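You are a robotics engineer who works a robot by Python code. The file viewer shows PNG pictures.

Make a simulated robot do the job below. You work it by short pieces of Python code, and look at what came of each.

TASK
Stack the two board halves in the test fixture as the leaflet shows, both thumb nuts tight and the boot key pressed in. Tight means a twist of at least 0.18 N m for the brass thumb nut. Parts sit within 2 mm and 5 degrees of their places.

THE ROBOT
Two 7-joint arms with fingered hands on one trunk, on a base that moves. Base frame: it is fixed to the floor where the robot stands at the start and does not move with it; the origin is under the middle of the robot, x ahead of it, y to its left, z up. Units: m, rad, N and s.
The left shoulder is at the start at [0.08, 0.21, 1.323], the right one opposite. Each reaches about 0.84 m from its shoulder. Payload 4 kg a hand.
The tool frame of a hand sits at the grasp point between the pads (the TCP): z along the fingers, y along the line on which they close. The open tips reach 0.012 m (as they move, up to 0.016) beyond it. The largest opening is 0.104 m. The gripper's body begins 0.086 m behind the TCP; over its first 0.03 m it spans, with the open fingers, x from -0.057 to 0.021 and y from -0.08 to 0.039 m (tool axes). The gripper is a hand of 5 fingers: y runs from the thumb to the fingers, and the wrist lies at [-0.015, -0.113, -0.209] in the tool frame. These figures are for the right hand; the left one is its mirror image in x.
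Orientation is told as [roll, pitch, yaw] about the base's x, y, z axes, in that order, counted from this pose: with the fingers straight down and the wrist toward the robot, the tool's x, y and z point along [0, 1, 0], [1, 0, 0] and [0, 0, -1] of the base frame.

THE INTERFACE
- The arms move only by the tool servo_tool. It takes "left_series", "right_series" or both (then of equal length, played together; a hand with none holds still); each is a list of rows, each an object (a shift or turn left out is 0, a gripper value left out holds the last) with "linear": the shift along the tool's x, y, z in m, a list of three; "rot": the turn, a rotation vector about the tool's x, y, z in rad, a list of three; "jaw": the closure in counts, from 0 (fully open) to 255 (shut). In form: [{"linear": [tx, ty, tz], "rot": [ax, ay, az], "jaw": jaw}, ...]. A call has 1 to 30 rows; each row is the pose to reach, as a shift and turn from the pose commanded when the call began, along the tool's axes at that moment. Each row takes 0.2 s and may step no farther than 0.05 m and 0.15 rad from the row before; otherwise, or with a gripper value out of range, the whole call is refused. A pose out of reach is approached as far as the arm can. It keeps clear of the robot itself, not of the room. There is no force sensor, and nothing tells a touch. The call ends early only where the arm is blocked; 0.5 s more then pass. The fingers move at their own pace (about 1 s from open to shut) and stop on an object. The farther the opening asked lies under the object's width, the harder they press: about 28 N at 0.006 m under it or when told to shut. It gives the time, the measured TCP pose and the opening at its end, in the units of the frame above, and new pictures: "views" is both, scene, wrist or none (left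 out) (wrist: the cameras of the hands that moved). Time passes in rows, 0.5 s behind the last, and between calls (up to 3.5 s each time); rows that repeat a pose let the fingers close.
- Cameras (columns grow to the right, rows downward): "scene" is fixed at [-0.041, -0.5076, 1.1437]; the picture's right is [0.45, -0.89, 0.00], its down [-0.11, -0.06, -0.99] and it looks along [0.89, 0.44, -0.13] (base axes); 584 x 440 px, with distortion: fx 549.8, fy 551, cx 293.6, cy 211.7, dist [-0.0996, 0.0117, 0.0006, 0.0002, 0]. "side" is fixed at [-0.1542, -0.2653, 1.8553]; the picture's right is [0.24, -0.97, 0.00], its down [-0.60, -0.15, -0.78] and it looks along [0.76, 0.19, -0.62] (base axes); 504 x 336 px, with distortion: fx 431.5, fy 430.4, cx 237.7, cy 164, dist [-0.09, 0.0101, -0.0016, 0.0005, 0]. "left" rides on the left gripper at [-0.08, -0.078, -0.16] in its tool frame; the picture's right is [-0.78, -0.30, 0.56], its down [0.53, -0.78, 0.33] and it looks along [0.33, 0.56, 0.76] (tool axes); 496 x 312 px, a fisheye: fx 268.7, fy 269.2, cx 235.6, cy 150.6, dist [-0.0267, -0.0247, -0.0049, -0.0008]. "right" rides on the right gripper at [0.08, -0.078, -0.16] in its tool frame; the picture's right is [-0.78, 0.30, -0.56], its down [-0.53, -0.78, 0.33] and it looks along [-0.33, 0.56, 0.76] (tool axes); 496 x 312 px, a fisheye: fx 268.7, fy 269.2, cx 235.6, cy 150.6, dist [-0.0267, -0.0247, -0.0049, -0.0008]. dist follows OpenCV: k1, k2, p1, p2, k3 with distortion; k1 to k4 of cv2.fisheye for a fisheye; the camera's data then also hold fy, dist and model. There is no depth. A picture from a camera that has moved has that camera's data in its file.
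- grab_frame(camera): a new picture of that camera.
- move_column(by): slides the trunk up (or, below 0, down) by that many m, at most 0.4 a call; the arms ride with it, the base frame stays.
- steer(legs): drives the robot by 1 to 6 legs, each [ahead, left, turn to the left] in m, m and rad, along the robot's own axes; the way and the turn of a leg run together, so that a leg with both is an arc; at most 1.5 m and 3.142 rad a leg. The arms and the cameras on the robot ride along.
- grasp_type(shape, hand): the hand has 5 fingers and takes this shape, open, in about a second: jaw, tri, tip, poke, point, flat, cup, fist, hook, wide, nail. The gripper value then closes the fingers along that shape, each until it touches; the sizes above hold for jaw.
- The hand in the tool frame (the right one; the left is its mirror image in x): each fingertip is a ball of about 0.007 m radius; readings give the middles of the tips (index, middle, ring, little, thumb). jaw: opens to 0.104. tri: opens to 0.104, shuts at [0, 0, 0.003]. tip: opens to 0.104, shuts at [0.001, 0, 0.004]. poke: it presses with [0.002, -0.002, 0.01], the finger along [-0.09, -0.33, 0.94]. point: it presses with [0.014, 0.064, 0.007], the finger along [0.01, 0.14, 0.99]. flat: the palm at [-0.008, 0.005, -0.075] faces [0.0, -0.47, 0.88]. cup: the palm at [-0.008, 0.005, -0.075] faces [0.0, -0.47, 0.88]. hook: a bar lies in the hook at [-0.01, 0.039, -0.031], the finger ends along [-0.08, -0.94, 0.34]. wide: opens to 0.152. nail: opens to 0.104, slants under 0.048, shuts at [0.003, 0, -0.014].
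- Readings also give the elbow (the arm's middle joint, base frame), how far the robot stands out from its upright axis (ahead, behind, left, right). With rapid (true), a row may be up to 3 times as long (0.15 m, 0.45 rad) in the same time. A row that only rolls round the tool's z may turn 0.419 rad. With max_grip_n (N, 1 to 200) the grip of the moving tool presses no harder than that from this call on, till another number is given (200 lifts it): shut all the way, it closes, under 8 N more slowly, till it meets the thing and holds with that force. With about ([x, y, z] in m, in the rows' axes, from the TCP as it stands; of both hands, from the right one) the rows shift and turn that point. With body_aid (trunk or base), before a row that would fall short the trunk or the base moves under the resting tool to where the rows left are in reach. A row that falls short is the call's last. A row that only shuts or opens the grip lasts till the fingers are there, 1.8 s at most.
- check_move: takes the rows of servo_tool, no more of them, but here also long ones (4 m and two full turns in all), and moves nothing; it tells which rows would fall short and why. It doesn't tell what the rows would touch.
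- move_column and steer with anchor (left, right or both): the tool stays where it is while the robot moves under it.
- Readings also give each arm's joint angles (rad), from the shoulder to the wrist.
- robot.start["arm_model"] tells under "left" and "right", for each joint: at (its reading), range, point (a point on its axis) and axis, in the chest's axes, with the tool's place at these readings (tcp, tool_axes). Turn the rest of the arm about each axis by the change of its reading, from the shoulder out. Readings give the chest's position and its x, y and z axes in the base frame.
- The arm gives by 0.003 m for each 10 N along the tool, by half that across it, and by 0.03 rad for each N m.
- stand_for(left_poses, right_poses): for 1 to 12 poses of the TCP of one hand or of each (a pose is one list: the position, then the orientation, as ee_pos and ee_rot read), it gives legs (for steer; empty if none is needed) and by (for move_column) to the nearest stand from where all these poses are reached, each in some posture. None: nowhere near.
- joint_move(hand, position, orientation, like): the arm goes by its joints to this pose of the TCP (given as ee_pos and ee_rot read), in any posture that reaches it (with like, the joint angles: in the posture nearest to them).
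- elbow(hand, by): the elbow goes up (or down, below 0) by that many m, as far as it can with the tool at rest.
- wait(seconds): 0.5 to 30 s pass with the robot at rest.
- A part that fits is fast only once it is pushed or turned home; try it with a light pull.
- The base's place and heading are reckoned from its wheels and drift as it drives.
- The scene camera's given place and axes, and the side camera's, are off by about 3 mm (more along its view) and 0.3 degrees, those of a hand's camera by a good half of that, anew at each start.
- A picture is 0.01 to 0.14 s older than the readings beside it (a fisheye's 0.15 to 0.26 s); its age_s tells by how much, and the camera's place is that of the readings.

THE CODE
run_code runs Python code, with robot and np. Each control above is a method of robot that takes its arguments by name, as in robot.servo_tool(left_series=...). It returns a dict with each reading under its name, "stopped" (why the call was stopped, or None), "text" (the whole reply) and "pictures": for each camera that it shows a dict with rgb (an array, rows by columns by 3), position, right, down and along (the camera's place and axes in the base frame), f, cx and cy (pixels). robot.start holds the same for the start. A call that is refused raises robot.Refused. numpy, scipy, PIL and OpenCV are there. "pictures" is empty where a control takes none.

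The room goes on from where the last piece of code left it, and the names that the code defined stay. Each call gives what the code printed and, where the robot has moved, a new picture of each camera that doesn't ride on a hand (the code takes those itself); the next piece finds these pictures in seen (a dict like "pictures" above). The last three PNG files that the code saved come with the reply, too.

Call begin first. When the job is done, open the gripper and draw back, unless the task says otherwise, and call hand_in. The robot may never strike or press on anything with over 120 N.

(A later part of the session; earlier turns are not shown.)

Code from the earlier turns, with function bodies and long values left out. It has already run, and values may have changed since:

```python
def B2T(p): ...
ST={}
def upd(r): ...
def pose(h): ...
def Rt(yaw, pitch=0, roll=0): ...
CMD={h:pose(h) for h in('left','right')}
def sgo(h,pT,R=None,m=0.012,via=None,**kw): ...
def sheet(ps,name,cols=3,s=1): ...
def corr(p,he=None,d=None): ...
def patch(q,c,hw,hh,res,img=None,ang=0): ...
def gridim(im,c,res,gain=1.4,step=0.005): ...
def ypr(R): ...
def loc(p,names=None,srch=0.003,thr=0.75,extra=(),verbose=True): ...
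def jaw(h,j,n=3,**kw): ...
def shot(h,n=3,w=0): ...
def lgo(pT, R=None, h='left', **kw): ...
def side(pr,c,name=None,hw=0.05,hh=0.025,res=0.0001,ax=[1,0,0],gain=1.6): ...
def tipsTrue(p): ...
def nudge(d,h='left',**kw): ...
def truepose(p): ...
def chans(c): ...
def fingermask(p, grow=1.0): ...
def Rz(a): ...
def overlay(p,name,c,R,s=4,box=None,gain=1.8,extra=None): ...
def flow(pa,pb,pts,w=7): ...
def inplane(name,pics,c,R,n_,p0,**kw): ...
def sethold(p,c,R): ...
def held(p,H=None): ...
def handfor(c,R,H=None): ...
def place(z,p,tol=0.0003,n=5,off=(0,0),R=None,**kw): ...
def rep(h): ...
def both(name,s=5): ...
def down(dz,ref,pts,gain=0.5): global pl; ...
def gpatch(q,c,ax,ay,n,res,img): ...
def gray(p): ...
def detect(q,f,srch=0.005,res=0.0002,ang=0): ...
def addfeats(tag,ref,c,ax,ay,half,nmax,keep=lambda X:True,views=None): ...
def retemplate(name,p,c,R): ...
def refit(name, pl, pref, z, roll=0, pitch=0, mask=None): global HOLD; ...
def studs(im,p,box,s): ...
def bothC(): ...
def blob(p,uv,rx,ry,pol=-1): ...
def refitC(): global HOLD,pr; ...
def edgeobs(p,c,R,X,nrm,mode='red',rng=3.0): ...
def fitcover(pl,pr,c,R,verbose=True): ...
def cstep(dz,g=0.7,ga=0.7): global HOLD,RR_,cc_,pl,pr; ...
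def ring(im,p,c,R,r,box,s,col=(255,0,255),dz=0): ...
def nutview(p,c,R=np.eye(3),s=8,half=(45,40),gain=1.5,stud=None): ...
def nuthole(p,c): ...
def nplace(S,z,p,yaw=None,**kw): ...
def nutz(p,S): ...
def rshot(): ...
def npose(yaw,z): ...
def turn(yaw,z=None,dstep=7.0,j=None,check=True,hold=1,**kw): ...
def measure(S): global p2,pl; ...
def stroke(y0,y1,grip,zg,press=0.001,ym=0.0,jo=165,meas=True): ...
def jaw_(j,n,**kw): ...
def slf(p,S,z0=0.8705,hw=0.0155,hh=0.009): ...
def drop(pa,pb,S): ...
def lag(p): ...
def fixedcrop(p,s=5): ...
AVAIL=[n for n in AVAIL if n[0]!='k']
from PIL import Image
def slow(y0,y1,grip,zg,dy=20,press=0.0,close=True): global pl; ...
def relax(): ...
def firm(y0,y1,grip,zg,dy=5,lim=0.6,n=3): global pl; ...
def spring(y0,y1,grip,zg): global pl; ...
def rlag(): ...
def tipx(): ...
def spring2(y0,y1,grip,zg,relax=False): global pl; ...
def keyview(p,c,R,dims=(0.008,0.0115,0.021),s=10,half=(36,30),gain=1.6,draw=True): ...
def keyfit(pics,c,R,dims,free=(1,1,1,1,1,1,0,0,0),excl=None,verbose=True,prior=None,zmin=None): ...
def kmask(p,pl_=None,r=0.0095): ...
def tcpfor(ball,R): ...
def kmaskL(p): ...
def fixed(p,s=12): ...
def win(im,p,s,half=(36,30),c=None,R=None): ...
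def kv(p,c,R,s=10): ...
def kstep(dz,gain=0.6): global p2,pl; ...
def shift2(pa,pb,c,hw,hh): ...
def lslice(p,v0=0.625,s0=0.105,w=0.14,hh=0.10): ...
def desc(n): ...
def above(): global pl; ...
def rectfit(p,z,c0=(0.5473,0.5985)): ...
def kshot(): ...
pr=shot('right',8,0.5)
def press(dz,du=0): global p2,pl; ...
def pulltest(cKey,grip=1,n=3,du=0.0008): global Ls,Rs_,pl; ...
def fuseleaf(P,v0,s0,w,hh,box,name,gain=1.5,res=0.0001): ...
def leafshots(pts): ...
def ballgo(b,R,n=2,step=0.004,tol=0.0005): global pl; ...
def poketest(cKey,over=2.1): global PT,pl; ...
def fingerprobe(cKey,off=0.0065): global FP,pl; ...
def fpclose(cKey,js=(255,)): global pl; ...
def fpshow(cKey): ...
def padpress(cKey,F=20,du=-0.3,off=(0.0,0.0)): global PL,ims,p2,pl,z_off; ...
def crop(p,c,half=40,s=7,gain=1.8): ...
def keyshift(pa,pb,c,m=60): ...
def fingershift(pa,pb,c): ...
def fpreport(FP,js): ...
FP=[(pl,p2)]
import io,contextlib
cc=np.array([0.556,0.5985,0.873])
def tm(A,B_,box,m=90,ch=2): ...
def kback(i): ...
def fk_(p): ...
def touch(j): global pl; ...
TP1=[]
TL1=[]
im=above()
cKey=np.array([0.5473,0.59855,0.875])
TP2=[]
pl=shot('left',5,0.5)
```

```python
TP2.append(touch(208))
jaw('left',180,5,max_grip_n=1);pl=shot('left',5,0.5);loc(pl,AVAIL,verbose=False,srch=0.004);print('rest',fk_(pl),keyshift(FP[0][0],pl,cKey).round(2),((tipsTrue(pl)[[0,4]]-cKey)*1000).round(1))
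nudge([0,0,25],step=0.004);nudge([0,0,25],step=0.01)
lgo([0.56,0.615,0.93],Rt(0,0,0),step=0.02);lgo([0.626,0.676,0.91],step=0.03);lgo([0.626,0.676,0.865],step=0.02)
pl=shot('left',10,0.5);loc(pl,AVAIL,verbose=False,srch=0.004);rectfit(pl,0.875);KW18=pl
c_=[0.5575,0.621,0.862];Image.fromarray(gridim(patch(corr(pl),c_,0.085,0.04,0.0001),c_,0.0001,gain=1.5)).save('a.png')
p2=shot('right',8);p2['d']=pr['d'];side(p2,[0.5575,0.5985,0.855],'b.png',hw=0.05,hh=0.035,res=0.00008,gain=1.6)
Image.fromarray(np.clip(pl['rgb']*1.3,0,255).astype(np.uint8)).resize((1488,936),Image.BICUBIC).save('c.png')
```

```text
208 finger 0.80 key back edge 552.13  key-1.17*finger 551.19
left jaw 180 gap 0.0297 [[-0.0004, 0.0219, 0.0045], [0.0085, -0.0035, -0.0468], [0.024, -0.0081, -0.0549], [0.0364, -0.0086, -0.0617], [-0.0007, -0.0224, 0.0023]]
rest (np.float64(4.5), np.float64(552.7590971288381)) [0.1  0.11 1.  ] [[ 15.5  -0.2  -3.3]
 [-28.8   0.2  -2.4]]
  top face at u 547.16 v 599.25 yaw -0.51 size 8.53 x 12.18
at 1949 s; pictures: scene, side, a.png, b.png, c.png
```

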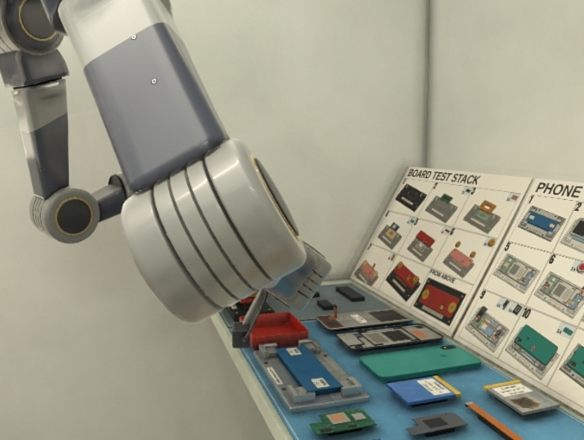

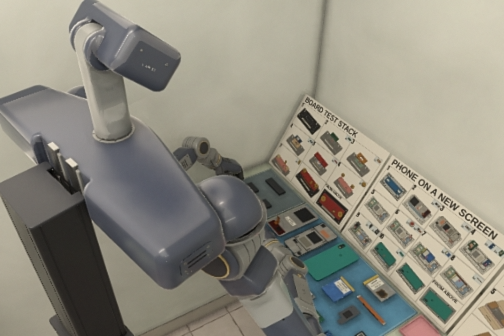

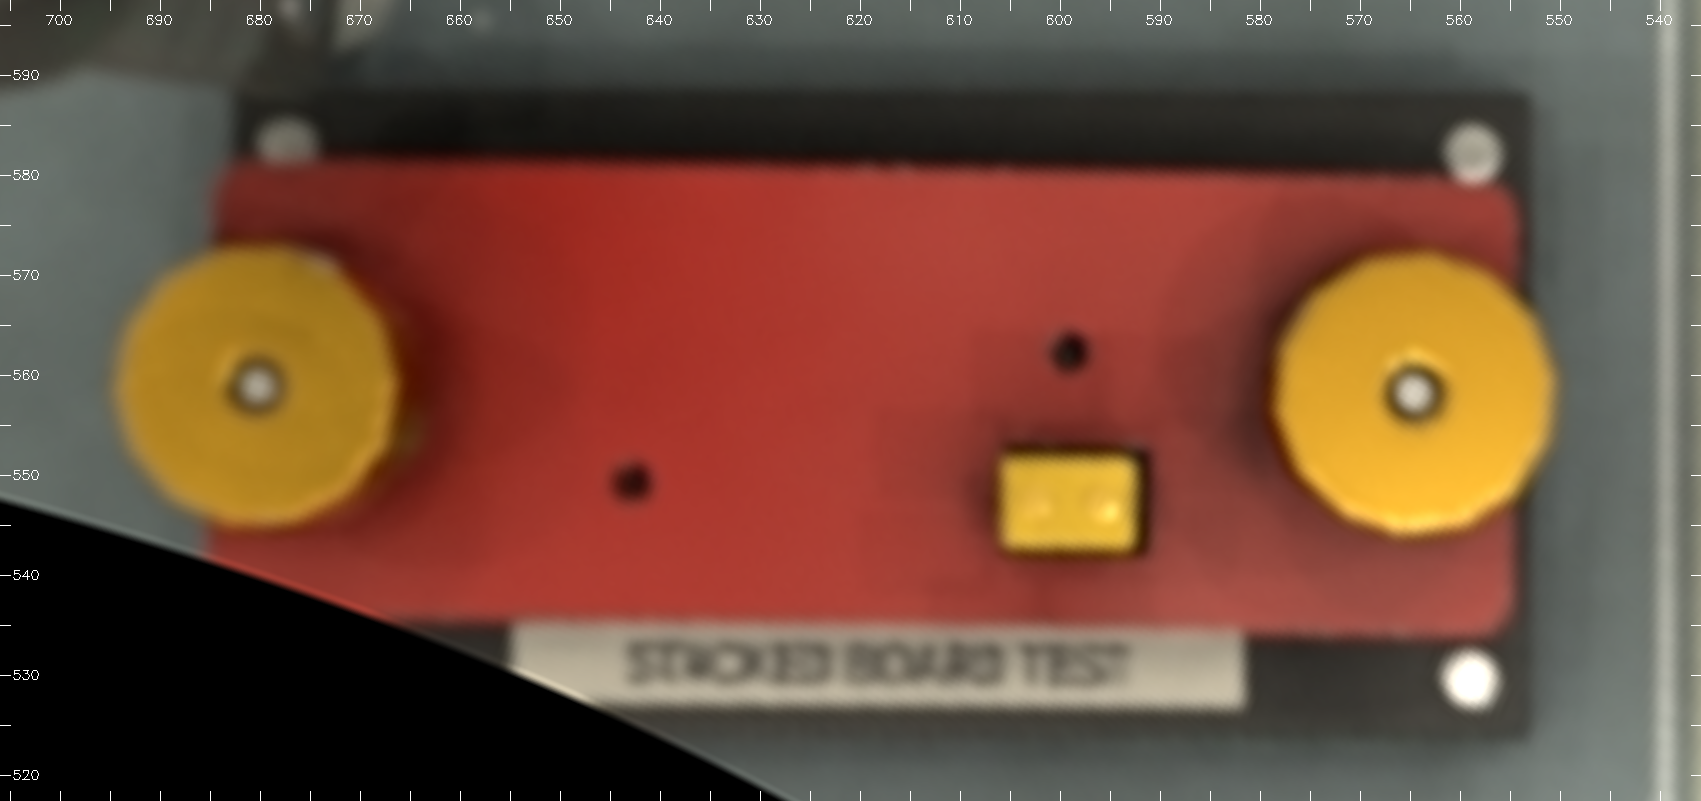

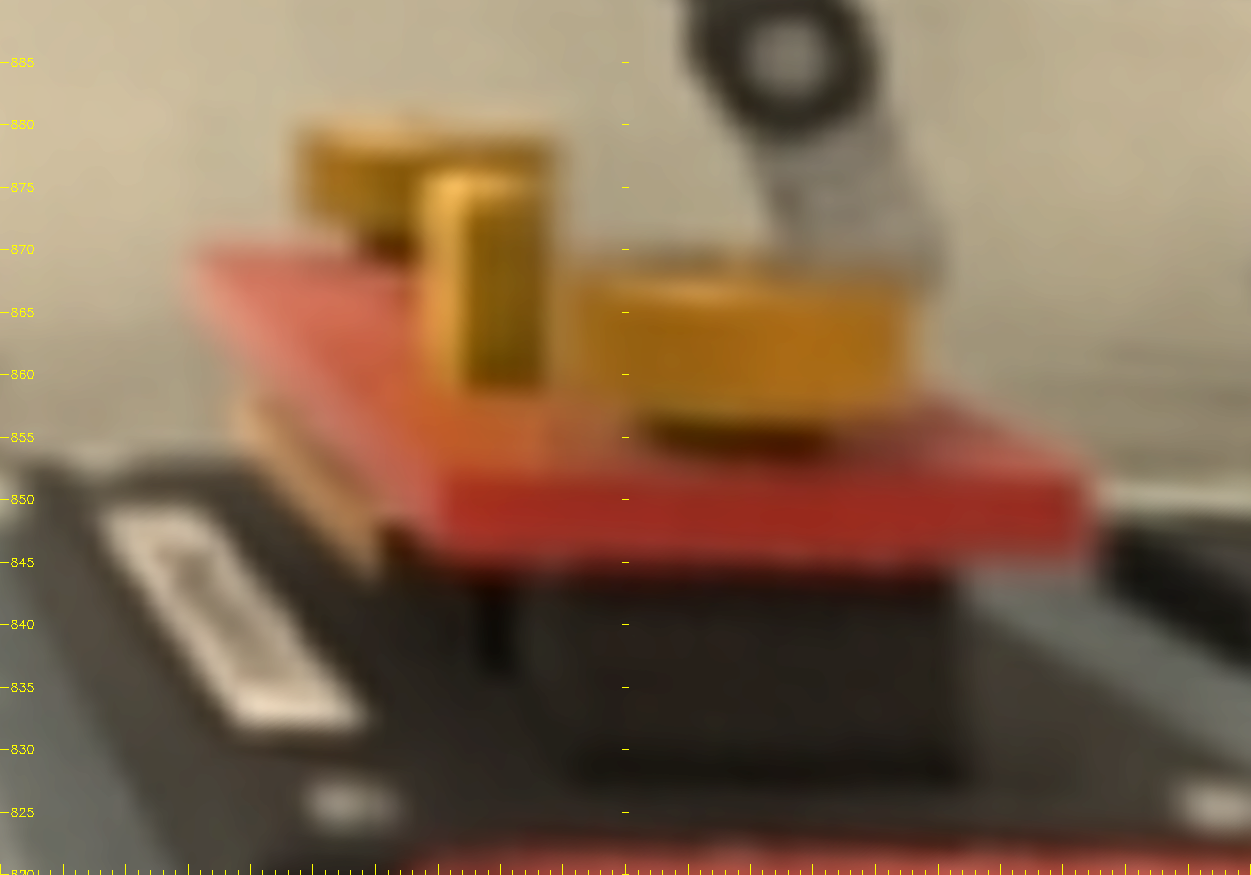

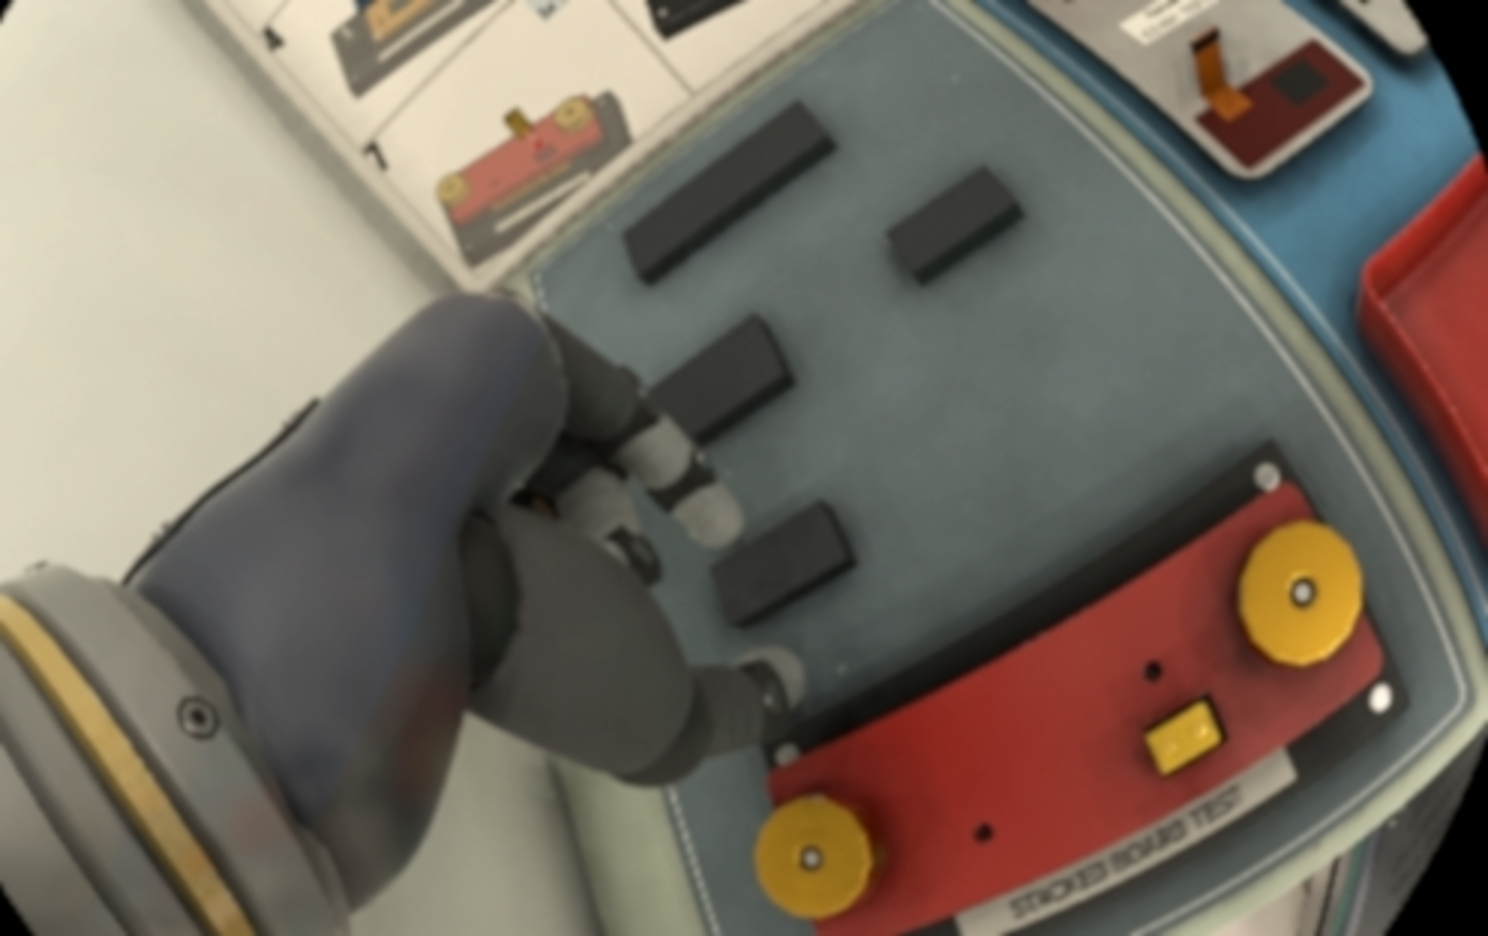

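```python
print(B2T(CMD['right'][0]),ypr(CMD['right'][1]),ST['right_shape'])
lgo([0.626,0.670,0.93],step=0.02);lgo([0.60,0.60,1.02],step=0.03)
sgo('right',B2T(CMD['right'][0])+[0,-0.03,0.10],CMD['right'][1],m=0.005)
print(B2T(pose('left')[0]),B2T(pose('right')[0]))
```

```text
[0.5526 0.4348 0.9483] [135. -25. -66.] fist
[0.598  0.6007 1.0185] [0.5501 0.4027 1.0499]
at 1953 s; pictures: scene, side
```

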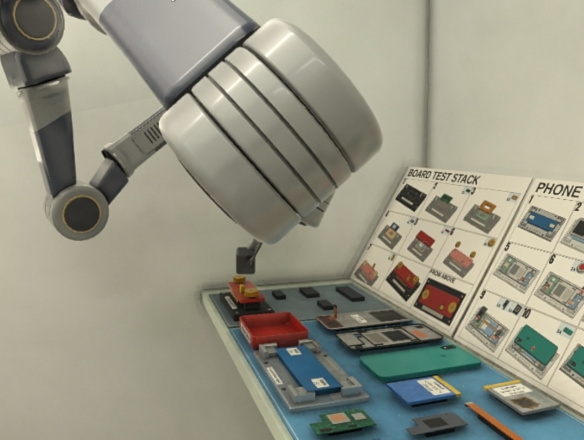

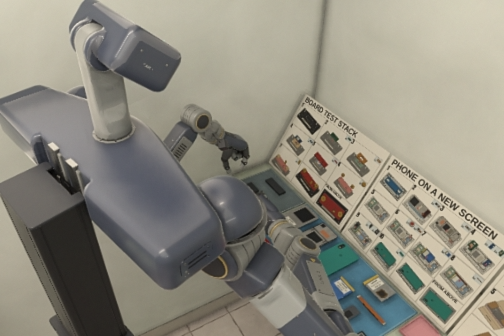

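```python
try:
    sgo('right',B2T(CMD['right'][0])+[-0.01,-0.08,0.05],CMD['right'][1],m=0.005)
except RuntimeError as e: print(e)
upd(robot.grasp_type(shape='jaw',hand='left'));upd(robot.grasp_type(shape='jaw',hand='right'))
jaw('left',0,5,max_grip_n=200);jaw('right',0,5)
print(B2T(pose('left')[0]),B2T(pose('right')[0]))
a=robot.grab_frame(camera='scene')['pictures']['scene']['rgb'];b=robot.start['pictures']['scene']['rgb']
Image.fromarray(np.hstack([b[230:,170:],a[230:,170:]]).astype(np.uint8)).resize((414*2*2,210*2),Image.BICUBIC).save('a.png')
a=robot.grab_frame(camera='side')['pictures']['side']['rgb'];b=robot.start['pictures']['side']['rgb']
Image.fromarray(np.hstack([b[130:,220:],a[130:,220:]]).astype(np.uint8)).resize((284*2*3,206*3),Image.BICUBIC).save('b.png')
pl=shot('left',6,0.5);Image.fromarray(np.clip(pl['rgb']*1.3,0,255).astype(np.uint8)).resize((1488,936),Image.BICUBIC).save('c.png')
```

```text
left jaw 0 gap 0.1028 [[-0.0064, 0.0571, 0.004], [0.0114, 0.0593, 0.0038], [0.0269, 0.06, -0.0003], [0.0432, 0.0563, -0.0187], [0.0, -0.0596, 0.0018]]
right jaw 0 gap 0.0967 [[0.006, 0.0577, 0.0028], [-0.0109, 0.0598, 0.0039], [-0.0271, 0.0585, 0.0014], [-0.043, 0.0569, -0.0194], [-0.0001, -0.06, 0.001]]
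[0.5981 0.6006 1.0186] [0.5414 0.3243 1.1012]
at 1961 s; pictures: scene, side, a.png, b.png, c.png
```

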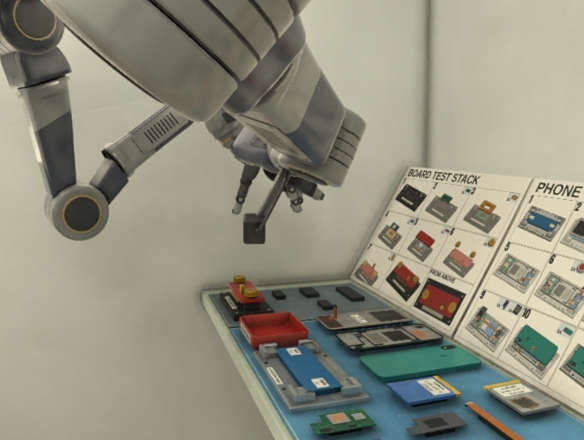

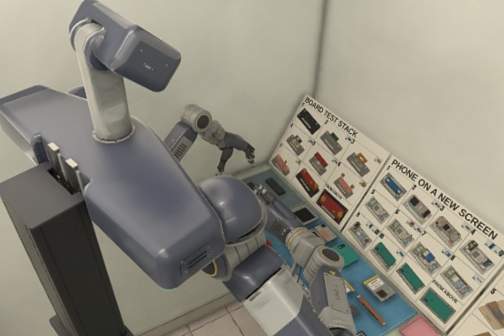

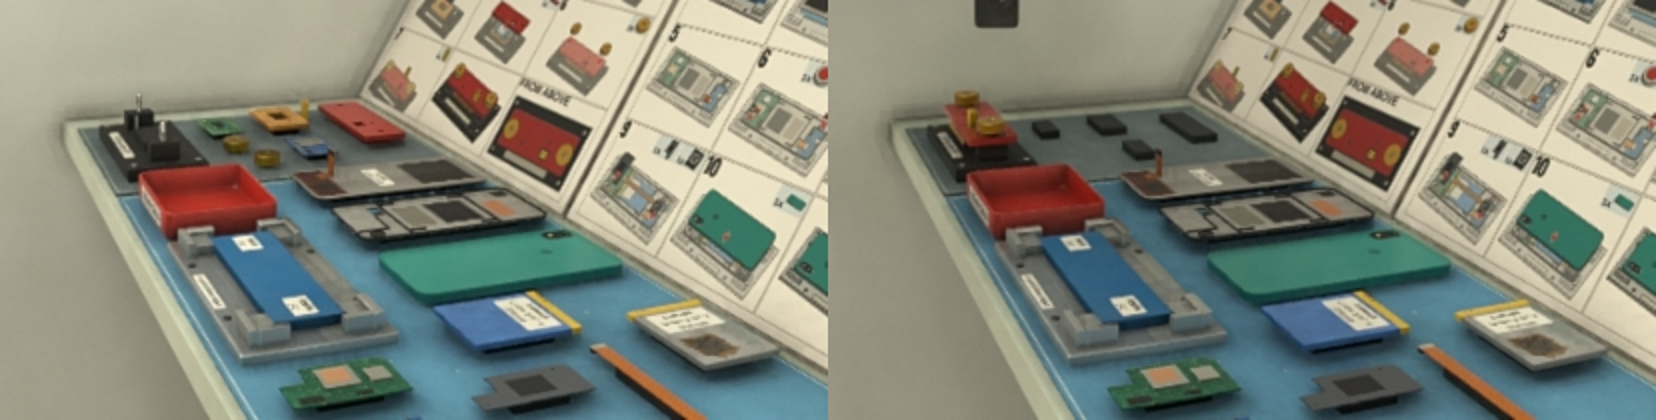

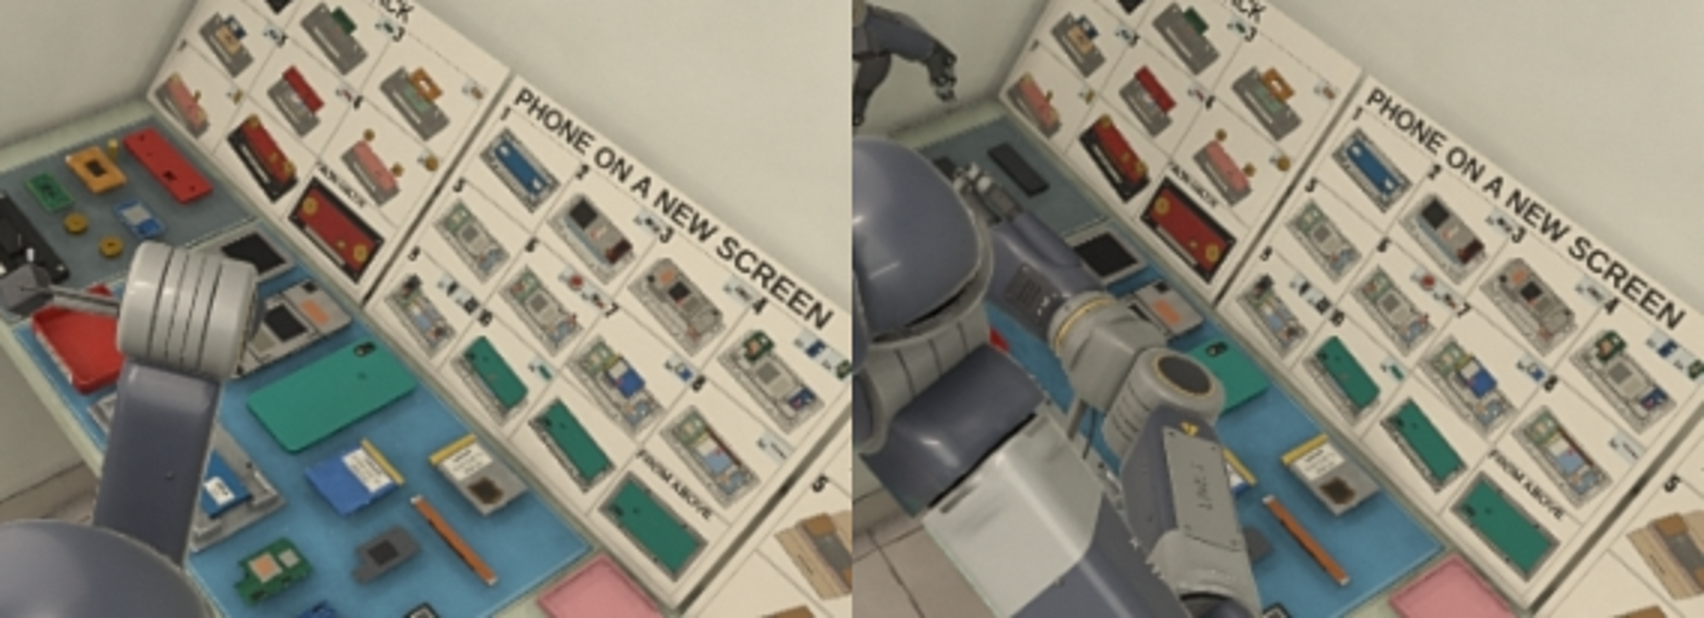

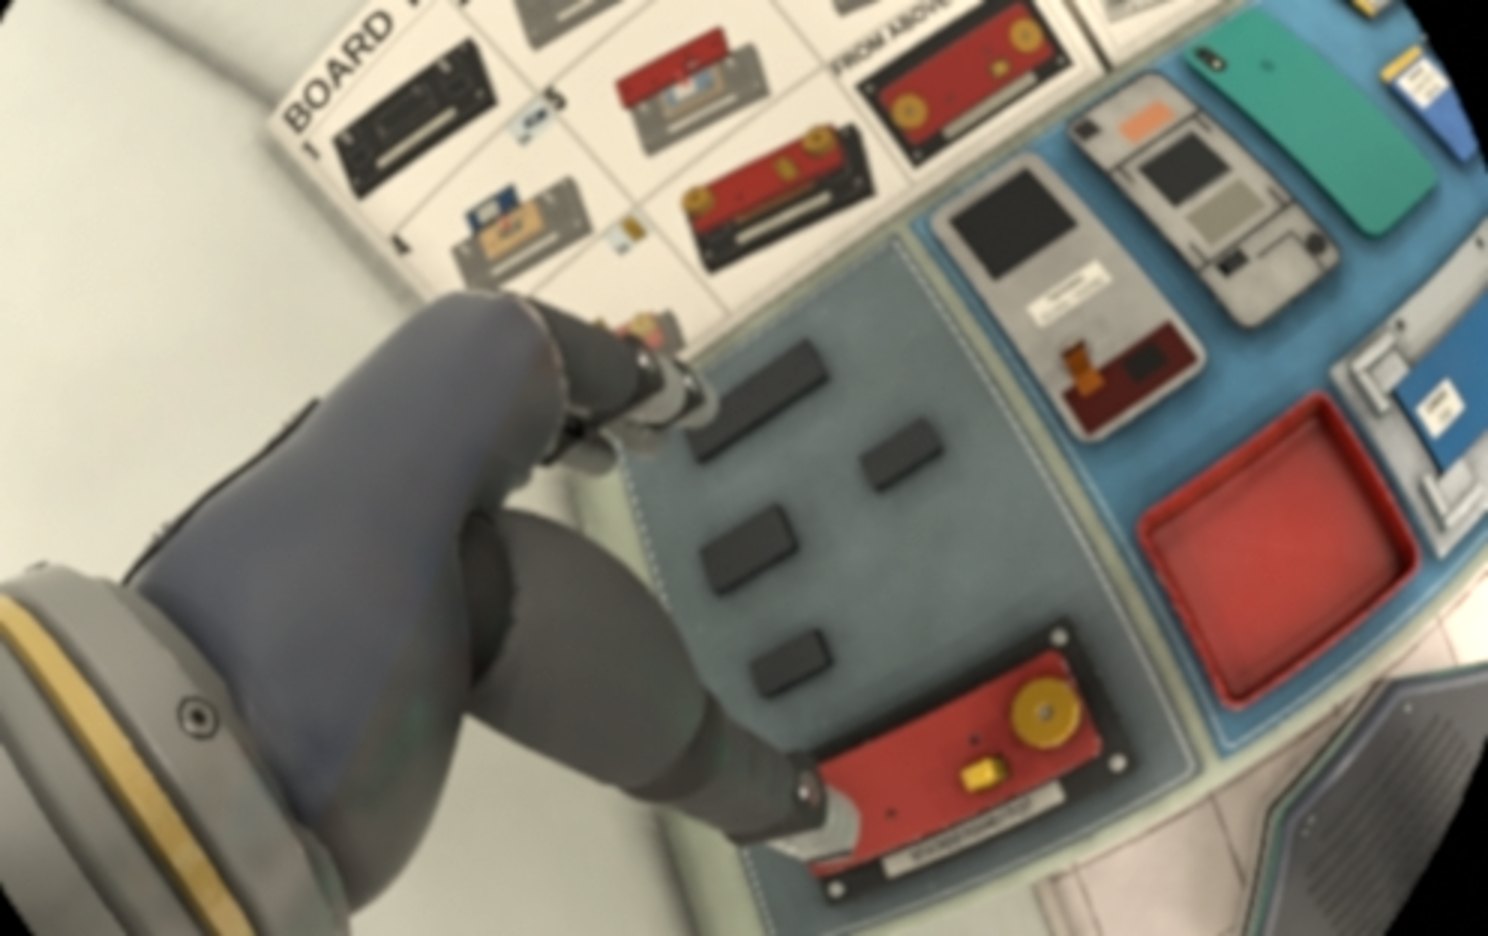

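Request:
hand_in()

```text
Handed in.
```

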